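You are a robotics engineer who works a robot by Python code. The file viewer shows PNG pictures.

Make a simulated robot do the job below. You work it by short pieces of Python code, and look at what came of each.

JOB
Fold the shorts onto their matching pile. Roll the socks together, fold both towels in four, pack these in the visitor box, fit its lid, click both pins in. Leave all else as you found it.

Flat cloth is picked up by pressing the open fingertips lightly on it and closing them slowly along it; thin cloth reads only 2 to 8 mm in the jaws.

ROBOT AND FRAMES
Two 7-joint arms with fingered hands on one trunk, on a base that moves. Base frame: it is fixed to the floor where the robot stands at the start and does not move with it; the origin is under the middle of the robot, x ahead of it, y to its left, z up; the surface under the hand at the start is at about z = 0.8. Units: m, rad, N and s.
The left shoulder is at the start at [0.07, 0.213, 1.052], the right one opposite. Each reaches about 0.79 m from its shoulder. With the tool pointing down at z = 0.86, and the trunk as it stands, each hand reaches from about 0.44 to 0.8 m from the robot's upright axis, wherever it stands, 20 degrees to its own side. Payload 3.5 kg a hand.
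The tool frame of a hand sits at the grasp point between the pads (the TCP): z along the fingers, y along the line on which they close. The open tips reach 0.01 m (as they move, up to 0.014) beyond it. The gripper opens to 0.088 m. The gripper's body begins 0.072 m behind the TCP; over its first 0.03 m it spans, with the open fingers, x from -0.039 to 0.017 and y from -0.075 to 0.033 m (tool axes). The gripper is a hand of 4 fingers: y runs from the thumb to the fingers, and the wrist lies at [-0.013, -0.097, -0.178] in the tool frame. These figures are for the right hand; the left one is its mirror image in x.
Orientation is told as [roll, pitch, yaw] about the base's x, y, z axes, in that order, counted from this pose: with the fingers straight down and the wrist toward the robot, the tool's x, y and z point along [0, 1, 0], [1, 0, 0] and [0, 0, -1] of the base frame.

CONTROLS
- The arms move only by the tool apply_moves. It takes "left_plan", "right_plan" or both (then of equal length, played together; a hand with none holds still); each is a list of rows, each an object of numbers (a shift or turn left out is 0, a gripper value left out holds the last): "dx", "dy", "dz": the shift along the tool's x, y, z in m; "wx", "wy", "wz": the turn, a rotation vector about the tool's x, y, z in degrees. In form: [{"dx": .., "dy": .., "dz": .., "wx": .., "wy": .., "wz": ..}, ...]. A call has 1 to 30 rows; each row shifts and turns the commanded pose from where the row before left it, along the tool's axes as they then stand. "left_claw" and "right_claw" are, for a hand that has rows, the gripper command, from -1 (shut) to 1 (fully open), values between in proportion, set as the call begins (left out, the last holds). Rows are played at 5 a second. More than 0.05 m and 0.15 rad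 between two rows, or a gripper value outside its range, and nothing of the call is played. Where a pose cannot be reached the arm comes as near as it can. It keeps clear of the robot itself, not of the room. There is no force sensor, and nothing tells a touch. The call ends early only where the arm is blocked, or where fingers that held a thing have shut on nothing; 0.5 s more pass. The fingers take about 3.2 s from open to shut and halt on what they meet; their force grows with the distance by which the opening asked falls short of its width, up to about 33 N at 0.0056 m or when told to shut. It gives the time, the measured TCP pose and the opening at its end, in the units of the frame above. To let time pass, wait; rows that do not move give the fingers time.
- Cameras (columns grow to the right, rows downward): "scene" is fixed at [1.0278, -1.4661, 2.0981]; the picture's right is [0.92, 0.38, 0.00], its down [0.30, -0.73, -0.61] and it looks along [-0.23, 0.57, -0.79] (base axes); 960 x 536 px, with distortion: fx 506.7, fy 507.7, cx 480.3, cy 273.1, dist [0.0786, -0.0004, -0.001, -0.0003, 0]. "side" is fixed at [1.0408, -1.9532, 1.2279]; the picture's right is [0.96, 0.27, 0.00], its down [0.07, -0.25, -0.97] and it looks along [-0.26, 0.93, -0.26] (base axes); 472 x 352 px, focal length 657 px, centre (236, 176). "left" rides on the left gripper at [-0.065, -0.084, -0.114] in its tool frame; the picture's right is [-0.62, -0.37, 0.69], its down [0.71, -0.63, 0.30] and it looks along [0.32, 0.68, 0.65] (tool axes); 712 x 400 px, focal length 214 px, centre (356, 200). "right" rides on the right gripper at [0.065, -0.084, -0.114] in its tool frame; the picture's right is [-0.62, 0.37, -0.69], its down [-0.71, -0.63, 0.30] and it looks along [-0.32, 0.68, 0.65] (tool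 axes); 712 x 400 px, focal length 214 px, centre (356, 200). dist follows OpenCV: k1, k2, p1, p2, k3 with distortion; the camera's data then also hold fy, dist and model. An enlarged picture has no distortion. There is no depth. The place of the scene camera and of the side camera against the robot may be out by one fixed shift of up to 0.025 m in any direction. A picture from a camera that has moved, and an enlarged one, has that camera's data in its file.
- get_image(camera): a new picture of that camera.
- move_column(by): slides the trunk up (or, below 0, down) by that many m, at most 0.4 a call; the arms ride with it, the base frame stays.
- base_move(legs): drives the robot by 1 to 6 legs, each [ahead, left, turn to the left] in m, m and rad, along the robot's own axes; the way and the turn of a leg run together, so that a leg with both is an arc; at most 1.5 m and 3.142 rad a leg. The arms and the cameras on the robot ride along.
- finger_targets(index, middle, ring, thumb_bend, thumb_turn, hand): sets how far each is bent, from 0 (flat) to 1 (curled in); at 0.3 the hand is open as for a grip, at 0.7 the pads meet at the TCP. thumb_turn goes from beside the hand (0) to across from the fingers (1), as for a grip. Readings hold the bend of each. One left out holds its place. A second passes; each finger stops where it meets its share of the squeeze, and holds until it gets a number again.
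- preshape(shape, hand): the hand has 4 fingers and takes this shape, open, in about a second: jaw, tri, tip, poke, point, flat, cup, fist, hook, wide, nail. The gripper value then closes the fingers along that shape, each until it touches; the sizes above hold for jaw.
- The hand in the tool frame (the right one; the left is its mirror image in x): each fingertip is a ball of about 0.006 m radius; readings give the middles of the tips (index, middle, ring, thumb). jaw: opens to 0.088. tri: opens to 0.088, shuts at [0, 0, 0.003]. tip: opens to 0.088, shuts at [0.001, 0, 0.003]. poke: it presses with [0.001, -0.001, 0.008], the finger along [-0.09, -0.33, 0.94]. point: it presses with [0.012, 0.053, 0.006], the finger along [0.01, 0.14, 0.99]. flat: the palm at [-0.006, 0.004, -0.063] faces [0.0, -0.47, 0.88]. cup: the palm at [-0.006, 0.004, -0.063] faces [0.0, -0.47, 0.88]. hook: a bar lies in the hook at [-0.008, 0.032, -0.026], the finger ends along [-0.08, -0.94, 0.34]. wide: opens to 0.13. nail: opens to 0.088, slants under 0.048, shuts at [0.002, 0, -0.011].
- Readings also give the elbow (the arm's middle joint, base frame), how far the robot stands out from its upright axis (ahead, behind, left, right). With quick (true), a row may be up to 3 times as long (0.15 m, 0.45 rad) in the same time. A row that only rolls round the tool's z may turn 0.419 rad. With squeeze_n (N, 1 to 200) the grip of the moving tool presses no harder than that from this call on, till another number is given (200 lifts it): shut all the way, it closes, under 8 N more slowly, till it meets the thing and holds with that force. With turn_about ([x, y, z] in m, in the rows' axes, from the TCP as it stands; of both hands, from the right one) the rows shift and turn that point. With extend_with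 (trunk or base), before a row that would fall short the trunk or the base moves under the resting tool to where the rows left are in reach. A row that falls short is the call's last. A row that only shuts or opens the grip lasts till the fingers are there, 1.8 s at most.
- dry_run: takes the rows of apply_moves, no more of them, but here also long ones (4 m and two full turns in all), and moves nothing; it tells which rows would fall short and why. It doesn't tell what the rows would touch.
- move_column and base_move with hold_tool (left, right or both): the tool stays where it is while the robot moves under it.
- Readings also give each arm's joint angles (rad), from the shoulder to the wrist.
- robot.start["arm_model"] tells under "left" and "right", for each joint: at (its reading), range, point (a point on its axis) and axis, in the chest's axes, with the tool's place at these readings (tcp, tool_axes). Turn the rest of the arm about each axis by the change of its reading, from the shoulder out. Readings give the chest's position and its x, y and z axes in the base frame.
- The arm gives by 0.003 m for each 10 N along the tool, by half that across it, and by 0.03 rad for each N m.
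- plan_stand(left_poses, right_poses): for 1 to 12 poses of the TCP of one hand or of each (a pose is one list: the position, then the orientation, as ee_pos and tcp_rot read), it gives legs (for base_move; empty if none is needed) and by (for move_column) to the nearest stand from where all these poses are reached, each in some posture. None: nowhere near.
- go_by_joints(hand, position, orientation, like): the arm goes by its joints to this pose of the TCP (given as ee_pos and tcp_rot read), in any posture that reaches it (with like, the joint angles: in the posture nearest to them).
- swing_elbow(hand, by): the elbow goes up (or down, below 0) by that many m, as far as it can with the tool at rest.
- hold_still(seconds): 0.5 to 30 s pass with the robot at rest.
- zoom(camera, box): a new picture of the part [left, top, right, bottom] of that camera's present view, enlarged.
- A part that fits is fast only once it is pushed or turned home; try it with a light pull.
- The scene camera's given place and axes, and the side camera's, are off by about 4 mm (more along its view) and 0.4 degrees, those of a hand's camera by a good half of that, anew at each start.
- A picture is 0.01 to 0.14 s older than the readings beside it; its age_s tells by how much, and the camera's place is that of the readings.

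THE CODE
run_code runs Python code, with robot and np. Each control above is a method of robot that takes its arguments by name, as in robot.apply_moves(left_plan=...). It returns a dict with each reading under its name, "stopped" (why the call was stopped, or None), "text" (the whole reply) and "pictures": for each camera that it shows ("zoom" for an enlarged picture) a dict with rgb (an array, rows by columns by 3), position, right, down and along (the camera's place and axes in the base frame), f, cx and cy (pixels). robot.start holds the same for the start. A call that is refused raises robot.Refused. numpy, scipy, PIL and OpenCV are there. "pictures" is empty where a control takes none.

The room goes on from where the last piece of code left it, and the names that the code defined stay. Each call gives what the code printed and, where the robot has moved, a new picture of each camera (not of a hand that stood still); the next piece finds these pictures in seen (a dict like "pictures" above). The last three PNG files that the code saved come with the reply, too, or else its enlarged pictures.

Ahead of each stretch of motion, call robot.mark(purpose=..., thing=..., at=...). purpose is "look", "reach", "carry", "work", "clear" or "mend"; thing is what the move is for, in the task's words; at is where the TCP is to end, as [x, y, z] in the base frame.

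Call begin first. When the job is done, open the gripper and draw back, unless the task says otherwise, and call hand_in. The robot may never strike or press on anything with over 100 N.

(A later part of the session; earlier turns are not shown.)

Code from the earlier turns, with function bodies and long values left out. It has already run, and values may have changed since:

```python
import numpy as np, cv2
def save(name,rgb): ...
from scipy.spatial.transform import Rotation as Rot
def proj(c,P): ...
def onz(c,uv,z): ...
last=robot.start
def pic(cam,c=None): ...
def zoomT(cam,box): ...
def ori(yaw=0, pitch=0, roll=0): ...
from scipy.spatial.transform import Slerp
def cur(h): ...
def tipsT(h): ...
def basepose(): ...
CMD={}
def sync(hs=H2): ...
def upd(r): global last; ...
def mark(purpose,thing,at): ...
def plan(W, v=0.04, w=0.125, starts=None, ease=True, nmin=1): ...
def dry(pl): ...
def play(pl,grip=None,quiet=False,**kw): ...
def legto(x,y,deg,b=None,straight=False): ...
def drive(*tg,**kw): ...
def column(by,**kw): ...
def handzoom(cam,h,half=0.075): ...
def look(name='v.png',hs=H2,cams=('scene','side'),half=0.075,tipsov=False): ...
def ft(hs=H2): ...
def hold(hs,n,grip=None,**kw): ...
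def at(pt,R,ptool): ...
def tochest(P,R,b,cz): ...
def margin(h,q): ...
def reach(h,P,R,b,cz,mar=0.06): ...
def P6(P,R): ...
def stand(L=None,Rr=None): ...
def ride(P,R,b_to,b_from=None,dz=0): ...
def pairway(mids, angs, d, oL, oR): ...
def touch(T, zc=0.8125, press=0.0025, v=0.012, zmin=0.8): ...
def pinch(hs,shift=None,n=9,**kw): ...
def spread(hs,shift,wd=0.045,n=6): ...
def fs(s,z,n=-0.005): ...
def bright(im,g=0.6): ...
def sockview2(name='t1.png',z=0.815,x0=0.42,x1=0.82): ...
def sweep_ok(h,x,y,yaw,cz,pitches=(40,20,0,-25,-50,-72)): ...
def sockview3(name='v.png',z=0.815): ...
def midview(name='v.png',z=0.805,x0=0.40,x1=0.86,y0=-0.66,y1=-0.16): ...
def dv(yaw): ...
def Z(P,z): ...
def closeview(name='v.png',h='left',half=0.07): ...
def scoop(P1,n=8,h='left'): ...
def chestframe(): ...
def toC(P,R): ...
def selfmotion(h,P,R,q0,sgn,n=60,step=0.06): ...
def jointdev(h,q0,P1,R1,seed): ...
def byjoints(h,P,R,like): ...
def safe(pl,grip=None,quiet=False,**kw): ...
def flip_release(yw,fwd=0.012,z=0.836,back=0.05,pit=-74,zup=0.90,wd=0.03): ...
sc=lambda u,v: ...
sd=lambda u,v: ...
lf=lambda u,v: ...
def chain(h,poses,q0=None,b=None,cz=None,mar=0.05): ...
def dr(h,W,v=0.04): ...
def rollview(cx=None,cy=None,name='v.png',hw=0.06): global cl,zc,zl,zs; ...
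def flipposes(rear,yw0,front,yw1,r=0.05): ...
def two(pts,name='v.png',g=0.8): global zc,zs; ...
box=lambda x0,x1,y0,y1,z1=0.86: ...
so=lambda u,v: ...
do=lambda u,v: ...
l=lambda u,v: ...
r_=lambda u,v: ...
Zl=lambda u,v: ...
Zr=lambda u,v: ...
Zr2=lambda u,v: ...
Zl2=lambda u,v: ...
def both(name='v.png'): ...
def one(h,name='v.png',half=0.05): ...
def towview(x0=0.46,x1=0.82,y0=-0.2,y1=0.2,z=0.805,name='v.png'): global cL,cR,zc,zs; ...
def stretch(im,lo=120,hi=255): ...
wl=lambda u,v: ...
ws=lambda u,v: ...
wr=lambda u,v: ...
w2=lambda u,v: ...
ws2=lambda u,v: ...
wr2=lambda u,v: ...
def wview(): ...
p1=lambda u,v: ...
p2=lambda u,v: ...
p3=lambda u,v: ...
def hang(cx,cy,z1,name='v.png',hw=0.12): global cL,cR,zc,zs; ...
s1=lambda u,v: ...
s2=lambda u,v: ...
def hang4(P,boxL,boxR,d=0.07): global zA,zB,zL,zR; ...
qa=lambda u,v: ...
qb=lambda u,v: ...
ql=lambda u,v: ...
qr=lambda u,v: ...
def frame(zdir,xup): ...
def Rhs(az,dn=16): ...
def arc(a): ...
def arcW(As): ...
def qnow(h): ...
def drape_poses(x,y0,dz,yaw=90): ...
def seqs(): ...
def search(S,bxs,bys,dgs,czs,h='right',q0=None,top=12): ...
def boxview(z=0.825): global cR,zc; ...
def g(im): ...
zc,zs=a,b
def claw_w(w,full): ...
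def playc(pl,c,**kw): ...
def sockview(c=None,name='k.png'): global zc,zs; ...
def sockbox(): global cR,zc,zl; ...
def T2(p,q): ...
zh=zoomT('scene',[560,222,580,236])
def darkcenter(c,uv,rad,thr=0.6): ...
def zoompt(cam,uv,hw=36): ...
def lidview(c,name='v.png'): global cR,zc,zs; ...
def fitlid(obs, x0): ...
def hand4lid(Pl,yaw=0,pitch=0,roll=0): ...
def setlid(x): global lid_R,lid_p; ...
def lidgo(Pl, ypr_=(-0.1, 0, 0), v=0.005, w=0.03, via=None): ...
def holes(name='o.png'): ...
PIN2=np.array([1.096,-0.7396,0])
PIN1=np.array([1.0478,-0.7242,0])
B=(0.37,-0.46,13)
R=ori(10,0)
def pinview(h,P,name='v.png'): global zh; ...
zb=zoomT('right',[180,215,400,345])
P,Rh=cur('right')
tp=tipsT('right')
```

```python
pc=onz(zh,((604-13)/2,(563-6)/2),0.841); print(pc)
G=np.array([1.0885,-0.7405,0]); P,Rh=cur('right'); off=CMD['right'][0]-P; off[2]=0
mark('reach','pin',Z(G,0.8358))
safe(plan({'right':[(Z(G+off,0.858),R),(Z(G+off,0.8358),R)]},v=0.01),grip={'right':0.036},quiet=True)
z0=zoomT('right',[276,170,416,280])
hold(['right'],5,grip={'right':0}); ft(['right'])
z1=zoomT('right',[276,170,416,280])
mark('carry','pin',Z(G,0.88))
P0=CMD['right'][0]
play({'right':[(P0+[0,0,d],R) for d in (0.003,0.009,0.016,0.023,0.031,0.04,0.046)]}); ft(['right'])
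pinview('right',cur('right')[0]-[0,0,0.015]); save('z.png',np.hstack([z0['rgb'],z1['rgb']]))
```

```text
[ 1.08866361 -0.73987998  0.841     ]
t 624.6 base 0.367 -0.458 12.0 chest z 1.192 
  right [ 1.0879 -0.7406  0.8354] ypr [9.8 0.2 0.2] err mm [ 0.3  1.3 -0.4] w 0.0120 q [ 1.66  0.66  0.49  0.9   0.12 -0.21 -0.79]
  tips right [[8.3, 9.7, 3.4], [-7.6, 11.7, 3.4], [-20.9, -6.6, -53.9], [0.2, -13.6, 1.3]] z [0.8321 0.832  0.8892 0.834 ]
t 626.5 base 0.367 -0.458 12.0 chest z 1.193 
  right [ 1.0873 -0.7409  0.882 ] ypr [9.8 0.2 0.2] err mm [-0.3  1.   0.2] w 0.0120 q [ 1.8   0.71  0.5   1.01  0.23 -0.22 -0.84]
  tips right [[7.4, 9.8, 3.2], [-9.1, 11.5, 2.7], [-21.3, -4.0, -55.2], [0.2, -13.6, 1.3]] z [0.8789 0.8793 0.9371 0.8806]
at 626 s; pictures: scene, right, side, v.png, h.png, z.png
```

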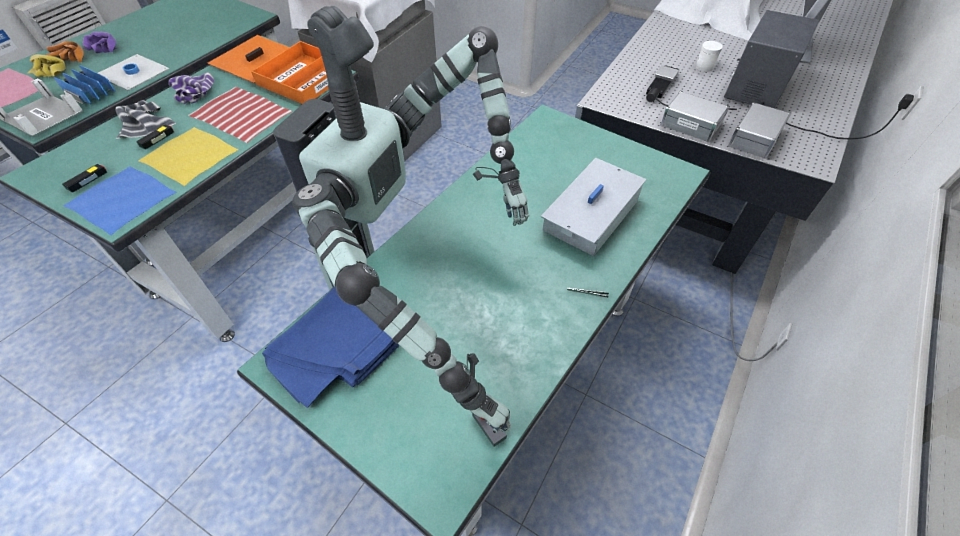

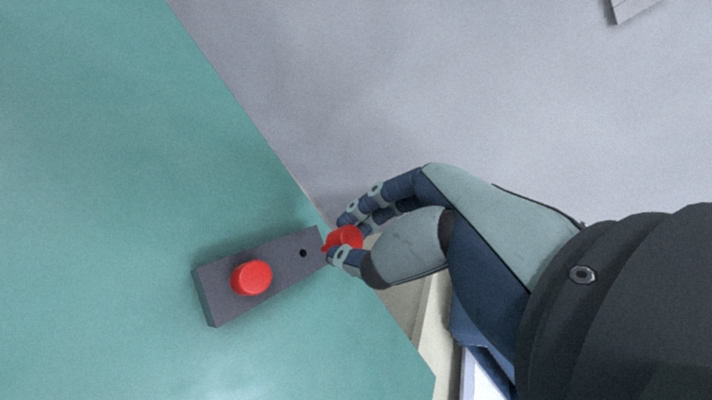

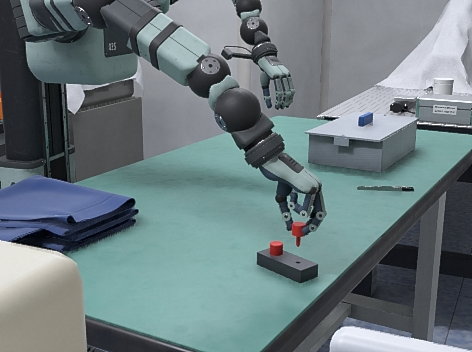

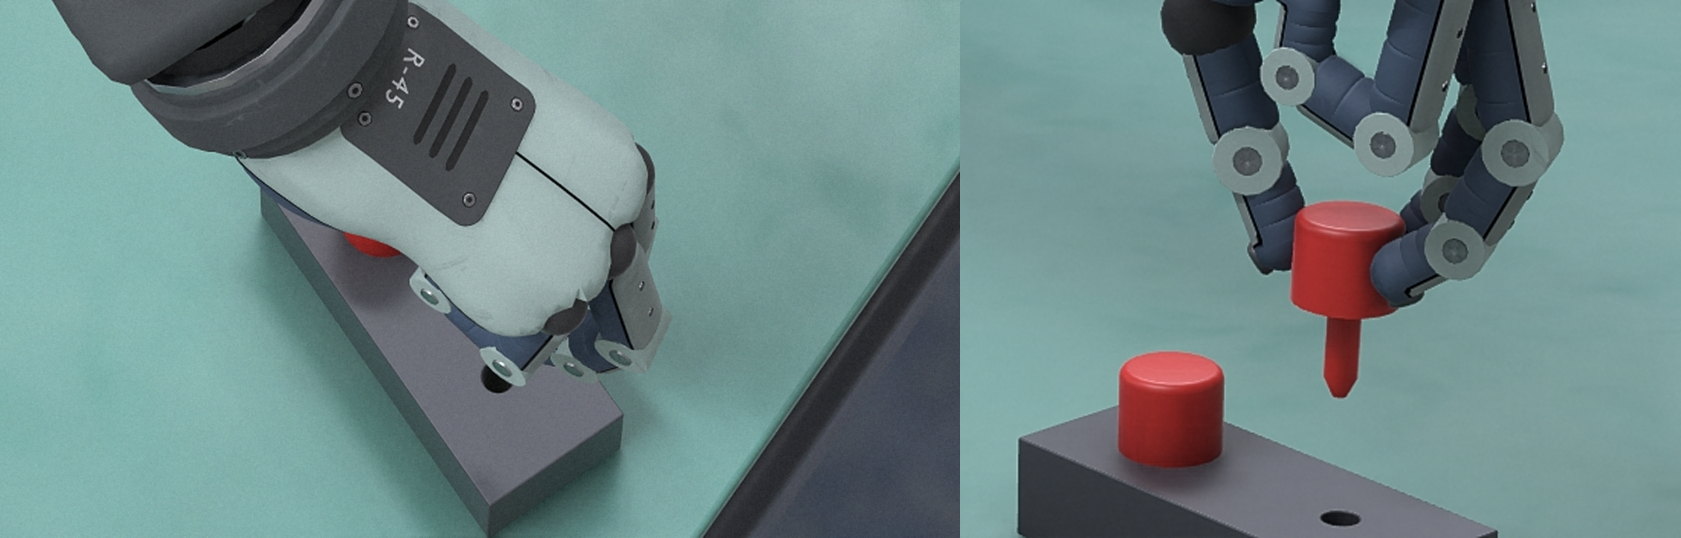

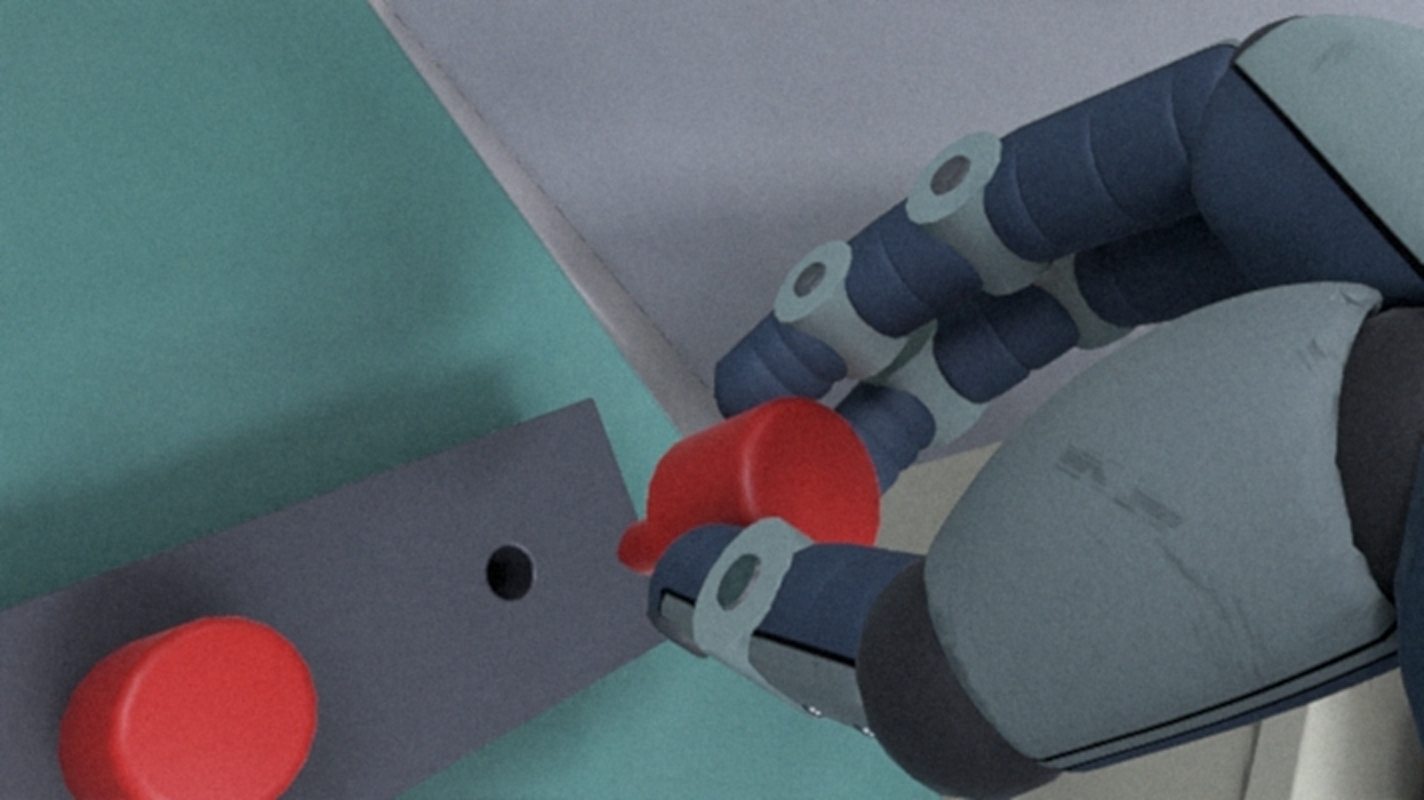

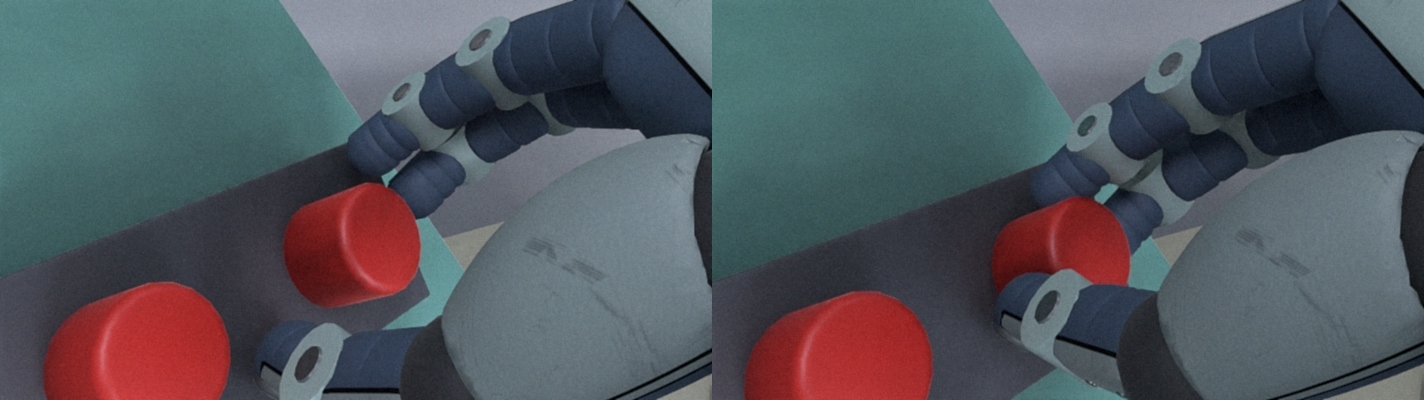

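```python
def relpose(rel,yawrel,b=None):
    bb=basepose(); b=b or (bb[0],bb[1],np.degrees(bb[2])); Rb=Rot.from_euler('z',b[2],degrees=True).as_matrix()
    return Rb@np.array(rel,float)+[b[0],b[1],0],ori(b[2]+yawrel,0)
B=(0.37,-0.46,-42); RL=ori(-38,0)
for q,e in chain('left',[(Z(PIN1,0.95),RL),(Z(PIN1,0.835),RL)],qnow('left'),B): print(q.round(2),round(e,4))
upd(robot.preshape(shape='tri',hand='left'))
CMD['left']=cur('left')
mark('reach','pin',Z(PIN1,0.835))
PR=relpose((0.62,-0.15,0.955),3); PL=relpose((0.645,0.25,0.965),2)
print(PR[0],PL[0])
Pk=CMD['right'][0]; Pl0,Rl0=CMD['left']
pl=plan({'right':[(Pk+(PR[0]-Pk)*[0.15,0.15,0.6],R),PR],'left':[(Pl0+(PL[0]-Pl0)*0.2,Slerp([0,1],Rot.from_matrix([Rl0,PL[1]]))(0.2).as_matrix()),PL]},v=0.03)
if safe(pl,grip={'left':0.04}):
    drive(B)
    safe(plan({'left':[(Z(PIN1-[0.004,0,0],0.872),RL)]},v=0.022)); ft()
    pinview('left',Z(PIN1,0.84))
    zb=zoomT('left',[310,195,530,345]); save('h.png',cv2.resize(zb['rgb'],(1424,800),interpolation=cv2.INTER_CUBIC))
```

```text
[ 1.97  0.33  0.46  1.15  0.42 -0.15 -0.44] 0.0
[ 1.67  0.28  0.46  0.95  0.29 -0.06 -0.45] 0.0
[ 1.00478494 -0.47562707  0.955     ] [ 0.94594327 -0.07918961  0.965     ]
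t 630.6 base 0.367 -0.458 12.0 chest z 1.192 
  right [ 1.005  -0.4742  0.9553] ypr [14.9  0.2 -0.1] err mm [0.2 1.4 0.3] w 0.0125 q [ 2.07  0.34  0.69  1.54  0.61  0.11 -0.4 ]
  left [ 0.9454 -0.0786  0.9655] ypr [14.  -0.  -0.1] err mm [-0.6  0.6  0.5] w 0.0400 q [ 2.13  0.4   0.44  1.43  0.42 -0.04 -0.43]
t 633.3 base 0.367 -0.461 -40.8 chest z 1.192 
  left [ 1.0191 -0.6961  0.9658] ypr [-39.  -0.   0.] err mm [0. 0. 0.] w 0.0400 q [ 2.13  0.4   0.44  1.43  0.42 -0.04 -0.43]
  right [ 0.7385 -0.9817  0.9547] ypr [-38.2   0.2  -0. ] err mm [0. 0. 0.] w 0.0125 q [ 2.07  0.34  0.69  1.54  0.61  0.11 -0.4 ]
t 635.4 base 0.367 -0.461 -40.8 chest z 1.192 
  left [ 1.0442 -0.7237  0.8727] ypr [-38.    0.3  -0.2] err mm [0.4 0.5 0.7] w 0.0400 q [ 1.81  0.29  0.44  1.09  0.32 -0.05 -0.42]
  tips left [[-7.4, 25.4, 2.5], [6.6, 25.6, 4.0], [21.3, -6.3, -47.4], [1.1, -27.1, 1.4]] z [0.8703 0.8688 0.92   0.8712]
  tips right [[6.2, 10.0, 3.0], [-9.1, 11.5, 2.7], [-21.3, -4.0, -55.2], [-1.5, -14.1, 1.2]] z [0.9516 0.952  1.0098 0.9534]
at 635 s; pictures: scene, right, left, side, v.png, h.png
```

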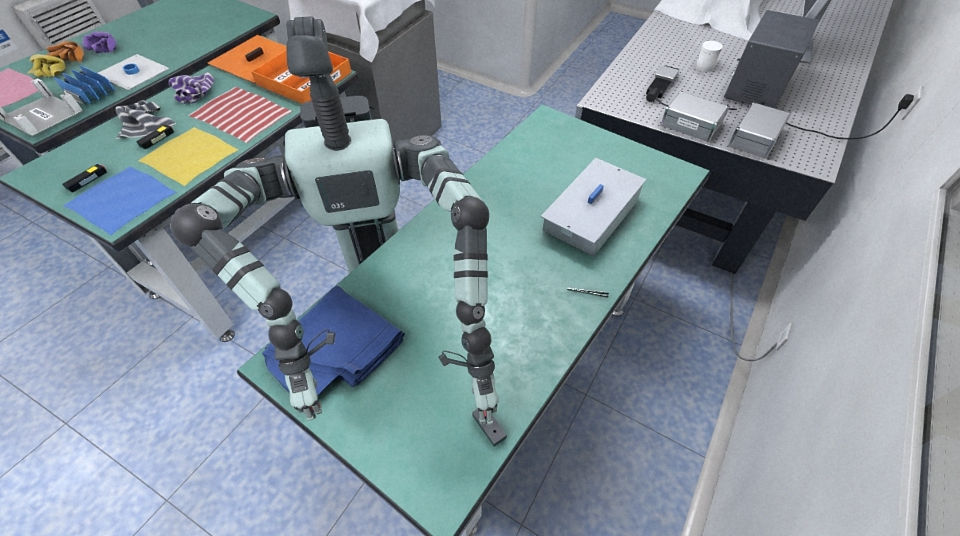

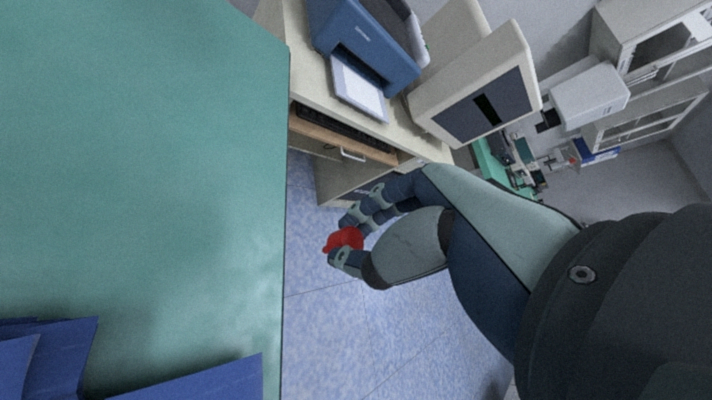

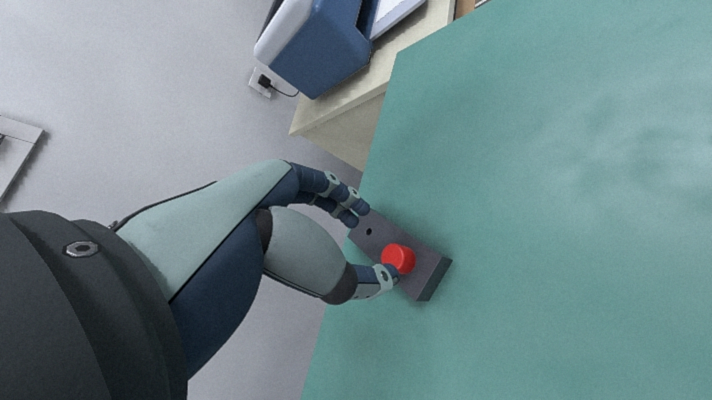

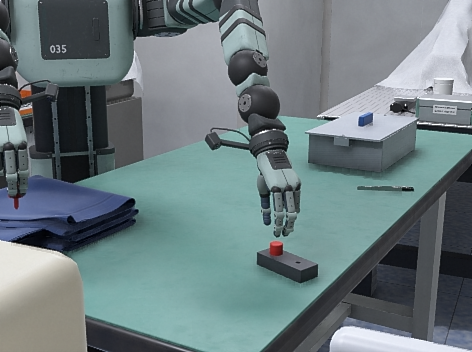

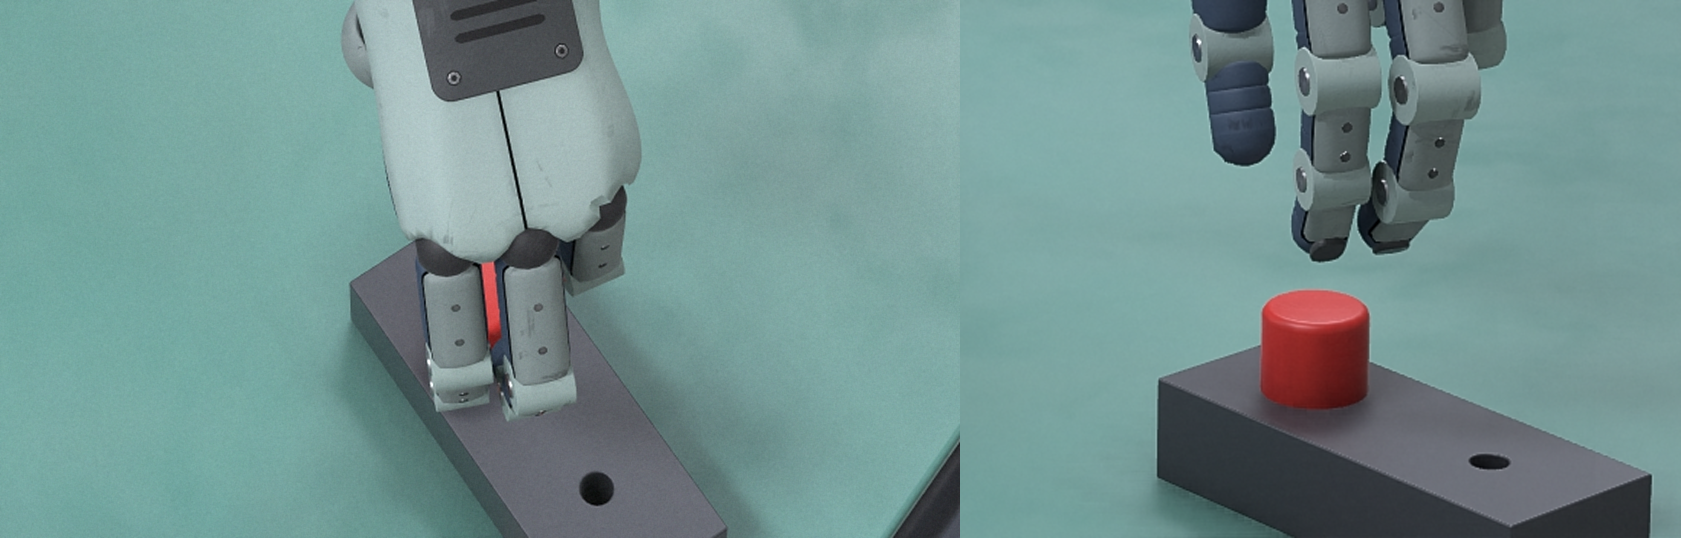

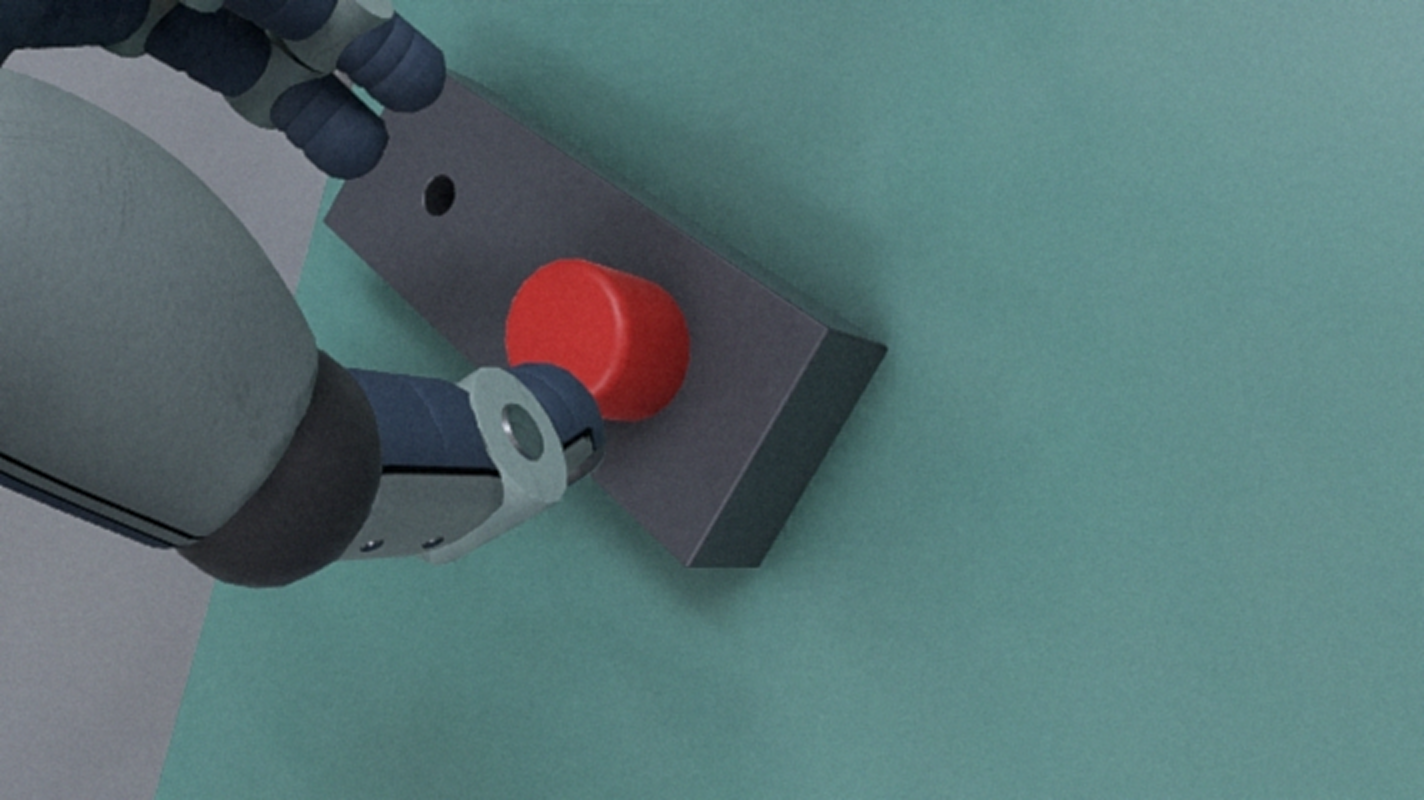

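```python
P,Rh=cur('left')
for z in (0.820,0.823,0.826):
    a1=onz(zb,(828/2,328/2),z); a2=onz(zb,(687/2,566/2),z); a3=onz(zb,(324/2,221/2),z)
    p=onz(zb,(565/2,331/2),z+0.018)
    print(z,np.linalg.norm(a1-a2).round(4),np.linalg.norm(a2-a3).round(4),np.linalg.norm(a1-a3).round(4),p.round(4),(Rh.T@(p-P)).round(4))
for t in tipsT('left'): print(np.round(np.ravel(proj(zb,t)[0])*2,0), np.round(np.ravel(proj(zs,t)[0])*721/472+[960,0],0))
print(onz(*s2(1316,306),0.841), onz(*s1(597,488),0.823))
```

```text
0.82 0.0407 0.1026 0.1106 [ 1.0445 -0.7149  0.838 ] [ 0.0072 -0.0054  0.0347]
0.823 0.04 0.1007 0.1086 [ 1.0424 -0.715   0.841 ] [ 0.0058 -0.007   0.0316]
0.826 0.0393 0.0989 0.1066 [ 1.0403 -0.7152  0.844 ] [ 0.0044 -0.0085  0.0286]
[404.  70.] [1334.  213.]
[352. 137.] [1398.  211.]
[ 39. 322.] [1399.  -86.]
[526. 412.] [1261.  123.]
[ 1.04593247 -0.72393499  0.841     ] [ 1.09326243 -0.74146388  0.823     ]
at 635 s; pictures: none, as the robot has not moved
```

```python
G=np.array([1.0420,-0.7150,0]); off=CMD['left'][0]-cur('left')[0]; off[2]=0
mark('reach','pin',Z(G,0.8362))
safe(plan({'left':[(Z(G+off,0.858),RL),(Z(G+off,0.836),RL)]},v=0.01),grip={'left':0.036},quiet=True)
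z0=zoomT('left',[296,170,436,280])
hold(['left'],5,grip={'left':0}); ft(['left'])
z1=zoomT('left',[296,170,436,280])
mark('carry','pin',Z(G,0.88))
P0=CMD['left'][0]
play({'left':[(P0+[0,0,d],RL) for d in (0.003,0.009,0.016,0.023,0.031,0.04,0.046)]}); ft(['left'])
pinview('left',cur('left')[0]-[0,0.008,0.015]); save('z.png',np.hstack([z0['rgb'],z1['rgb']]))
```

```text
!! stopped in row 1 (right hand): the held thing left the tool; the commanded pose is now the measured one 0.0007089894995281063 t: 638.0
left_ee_pos: [0.8321, -0.9515, 0.8362]
left_tcp_rot: [-0.003, -0.005, -0.914]
left_grip_width: 0.0202
left_shape: tri
left_bend: [0.63, 0.61, 0.95, 0.6, 1.0]
left_fingertips: [[-0.0075, 0.0125, 0.0025], [0.0063, 0.0157, 0.0033], [0.0213, -0.0063, -0.0474], [-0.0006, -0.0178, 0.0018]]
left_joint angles: [1.726, 0.29, 0.431, 1.056, 0.271, -0.01, -0.422]
left_elbow: [0.6811, -0.6661, 1.2099]
t 638.0 base 0.367 -0.461 -40.8 chest z 1.192 STOP:stopped in row 1 (right hand): the held thing left the tool; the commanded pose is now the measured one
  left [ 1.0422 -0.7153  0.8362] ypr [-38.    0.3  -0.2] err mm [0.6 0.2 0.2] w 0.0202 q [ 1.73  0.29  0.43  1.06  0.27 -0.01 -0.42]
  tips left [[-7.5, 12.5, 2.5], [6.3, 15.7, 3.3], [21.3, -6.3, -47.4], [-0.6, -17.8, 1.8]] z [0.8338 0.833  0.8835 0.8343]
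t 640.0 base 0.367 -0.461 -40.8 chest z 1.192 
  left [ 1.0422 -0.7154  0.8823] ypr [-38.1  -0.2  -0.1] err mm [ 0.  -0.2  0.1] w 0.0122 q [ 1.85  0.3   0.43  1.14  0.32 -0.05 -0.42]
  tips left [[-7.2, 7.5, 3.3], [6.0, 15.1, 2.6], [21.2, -2.9, -55.3], [0.6, -12.2, 1.1]] z [0.879  0.8796 0.9376 0.8812]
at 640 s; pictures: scene, right, left, side, v.png, h.png, z.png
```

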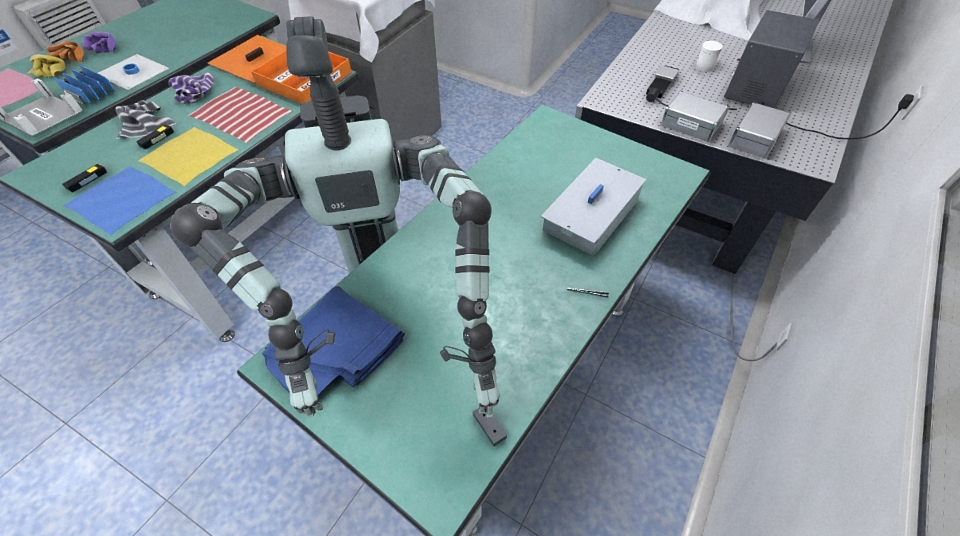

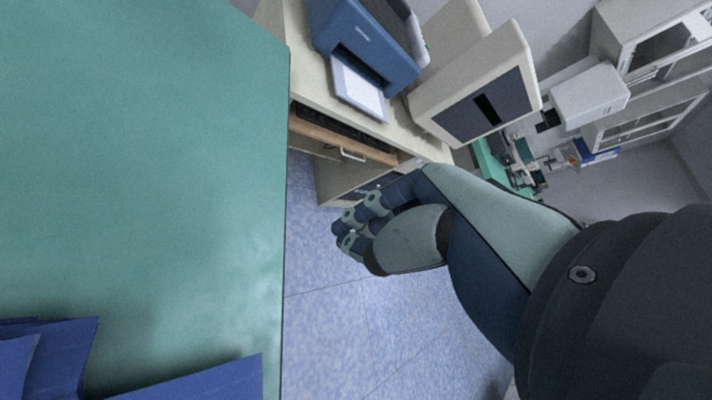

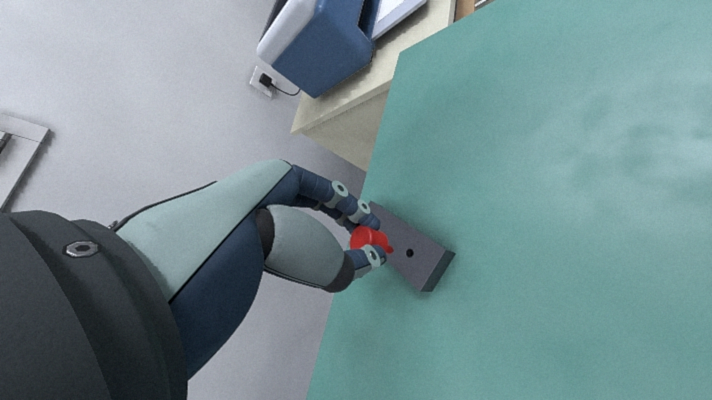

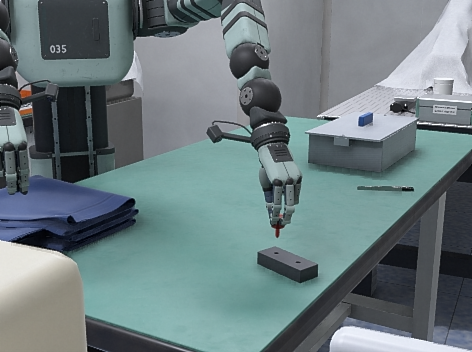

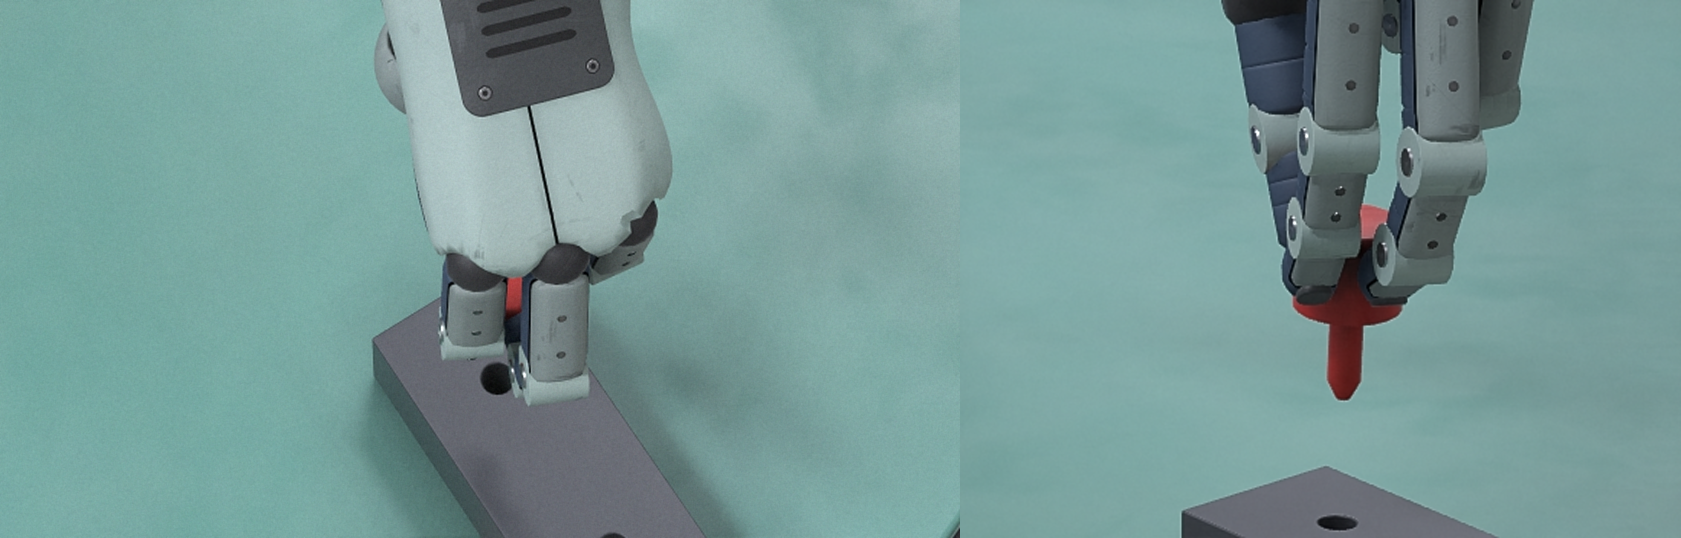

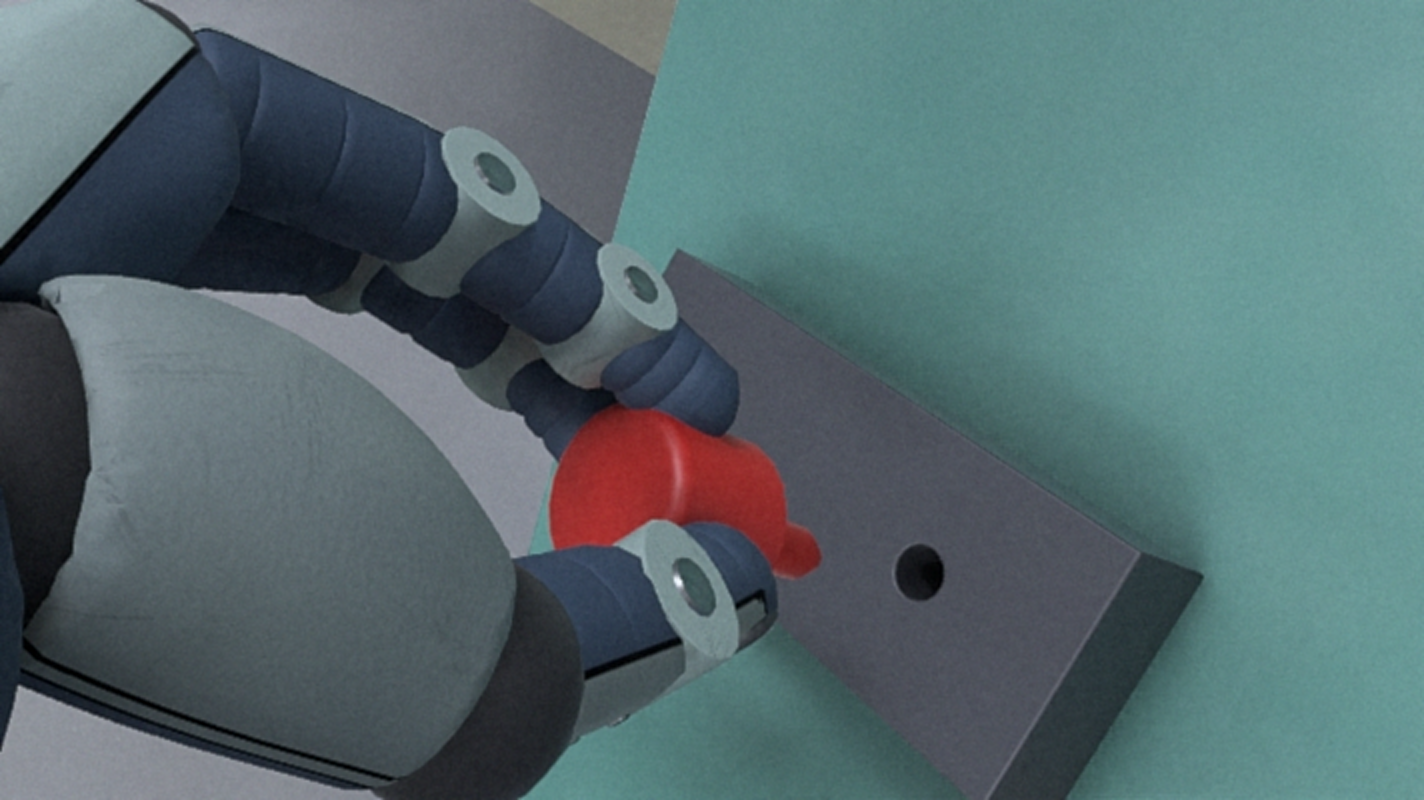

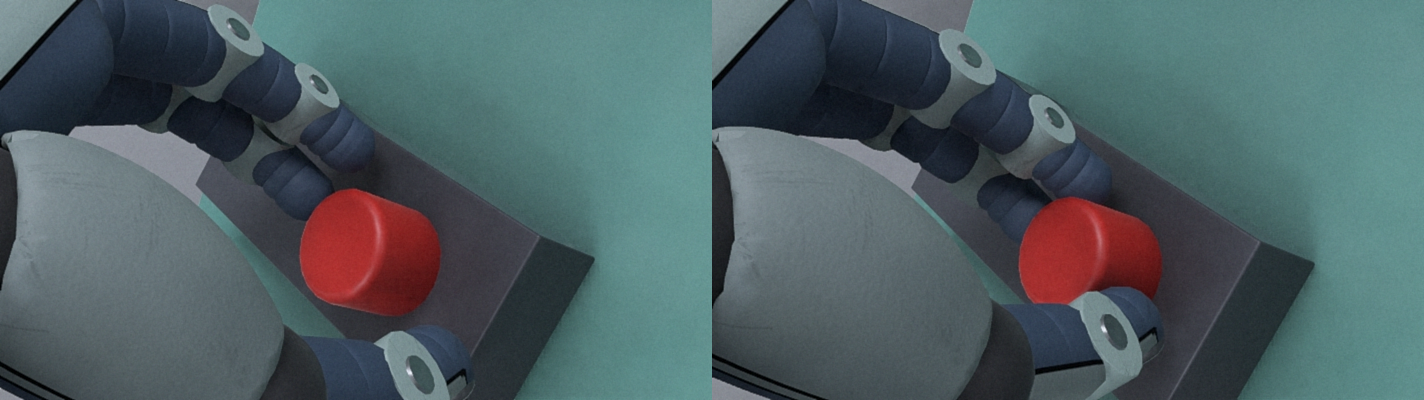

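```python
mark('mend','pin',cur('left')[0])
play({'left':[CMD['left']]},squeeze_n=8); ft()
print(last['trunk travel left (down, up)'])
c=pic('scene'); im=c['rgb'].astype(int)
def redspots(c,thr=60):
    im=c['rgb'].astype(int); m=((im[...,0]-np.maximum(im[...,1],im[...,2]))>thr)&(im[...,1]<0.45*im[...,0])
    n,lab,st,ce=cv2.connectedComponentsWithStats(m.astype(np.uint8))
    return [(ce[i].round(0).tolist(),int(st[i,4])) for i in range(1,n) if st[i,4]>=2]
for cam in ('scene','side','left','right'): print(cam,redspots(pic(cam),40)[:30])
a=zoomT('scene',[130,290,500,536]); save('a.png',a['rgb'])
b=zoomT('side',[0,130,240,330]); save('b.png',cv2.resize(b['rgb'],None,fx=2,fy=2,interpolation=cv2.INTER_CUBIC))
save('h.png',cv2.resize(pic('right')['rgb'],(1424,800)))
```

```text
t 640.7 base 0.367 -0.461 -40.8 chest z 1.192 
  left [ 1.0422 -0.7153  0.8824] ypr [-38.1  -0.2  -0.1] err mm [0.  0.  0.2] w 0.0127 q [ 1.86  0.3   0.43  1.14  0.32 -0.05 -0.42]
  tips left [[-7.1, 10.0, 2.4], [8.0, 13.4, 3.2], [21.2, -2.9, -55.3], [-4.1, -13.4, 1.7]] z [0.88   0.8791 0.9377 0.8807]
  tips right [[8.0, 3.4, 3.3], [-9.4, 0.5, 3.4], [-21.2, -5.2, -52.0], [0.2, -2.5, 0.4]] z [0.9513 0.9512 1.0066 0.9542]
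[-0.755, 0.085]
scene [([262.0, 52.0], 3), ([336.0, 60.0], 91), ([248.0, 60.0], 3), ([254.0, 58.0], 2), ([276.0, 70.0], 2), ([266.0, 74.0], 8), ([302.0, 80.0], 2), ([297.0, 83.0], 4)]
side [([26.0, 93.0], 15), ([276.0, 233.0], 8)]
left [([369.0, 235.0], 486)]
right []
at 641 s; pictures: scene, side, a.png, b.png, h.png
```

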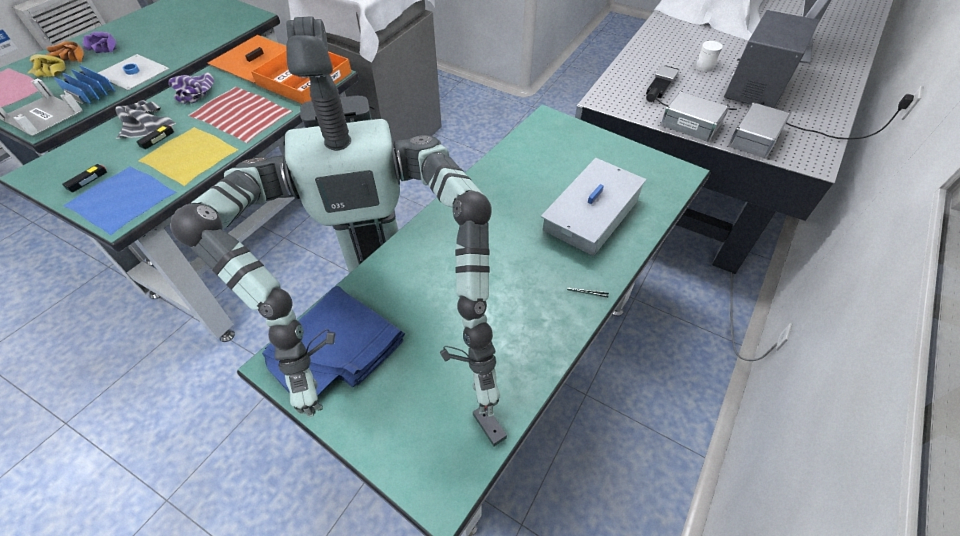

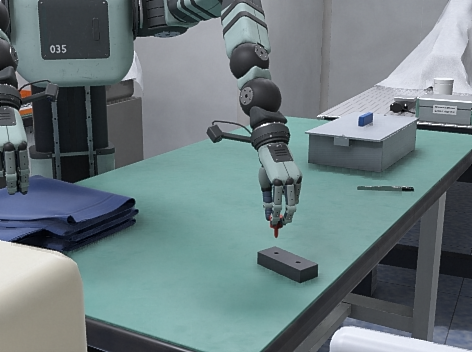

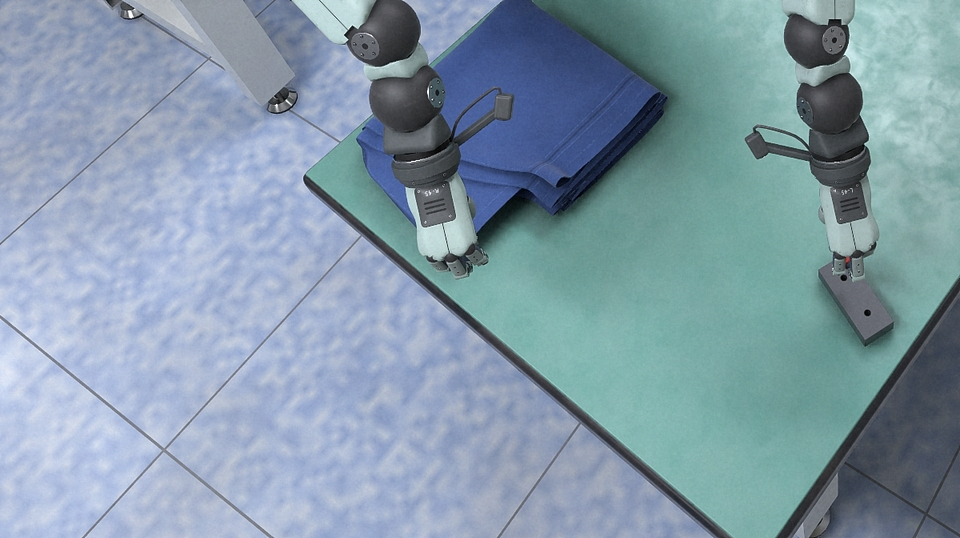

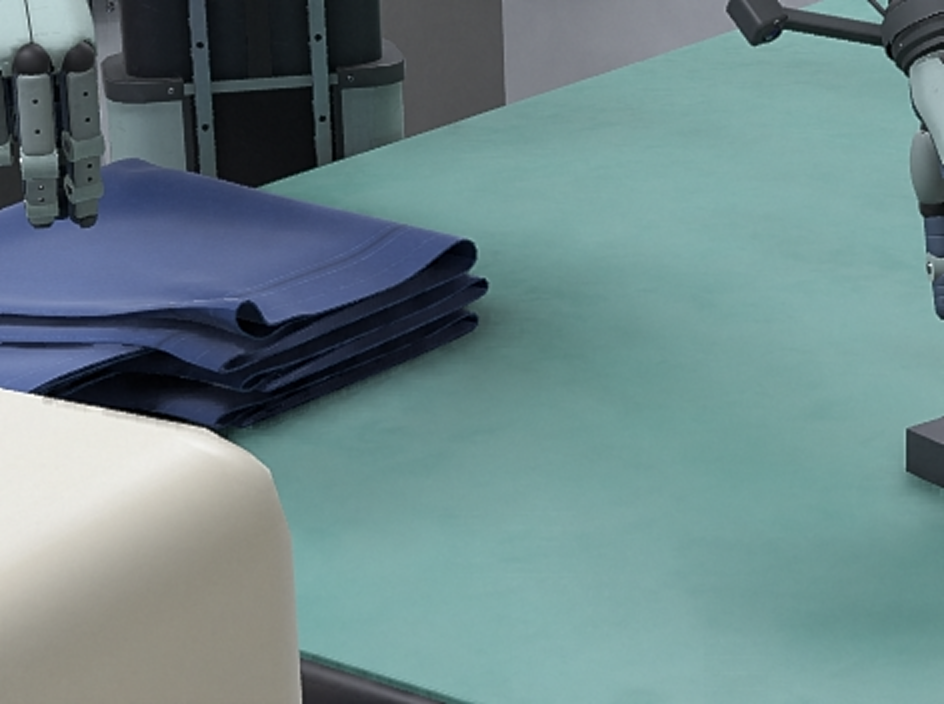

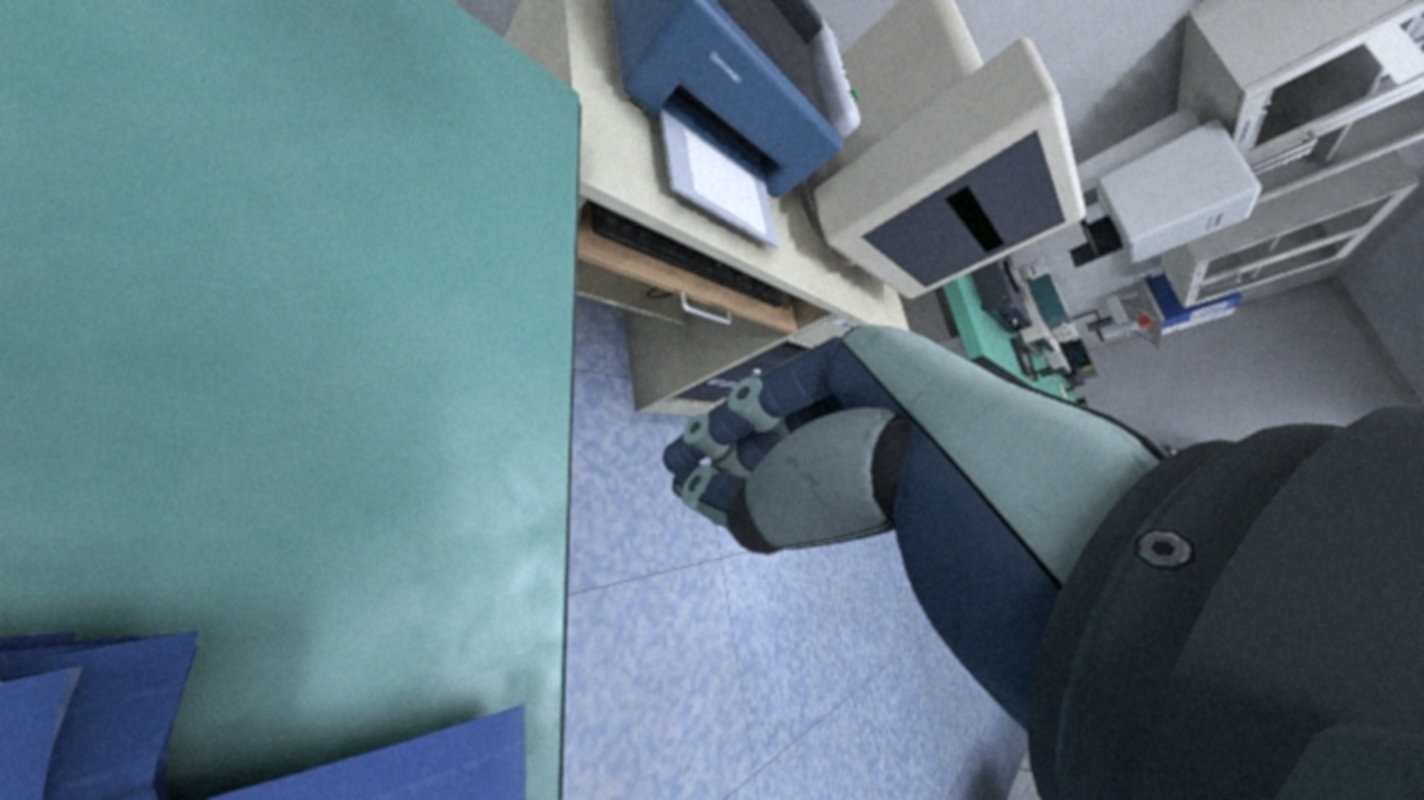

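```python
pinview('left',cur('left')[0]-[0,0.008,0.015])
found=[]
for x0 in range(0,960,160):
    for y0 in range(0,536,90):
        y1=min(536,y0+90); z=zoomT('scene',[x0,y1-90,x0+160,y1]); rs=[r for r in redspots(z,35) if r[1]>20]
        if rs: found.append(((x0,y1-90),[(round(x0+r[0][0]/6),round(y1-90+r[0][1]/6),r[1]) for r in rs][:6]))
for f_ in found: print(f_)
save('s.png',cv2.resize(pic('scene')['rgb'],(1920,1072),interpolation=cv2.INTER_CUBIC))
```

```text
((0, 90), [(99, 165, 80)])
((160, 0), [(283, 61, 26), (279, 64, 114), (275, 67, 81), (272, 68, 33), (270, 70, 102), (267, 71, 44)])
((320, 0), [(336, 59, 3887)])
((480, 360), [(486, 407, 104)])
at 641 s; pictures: v.png, h.png, s.png
```

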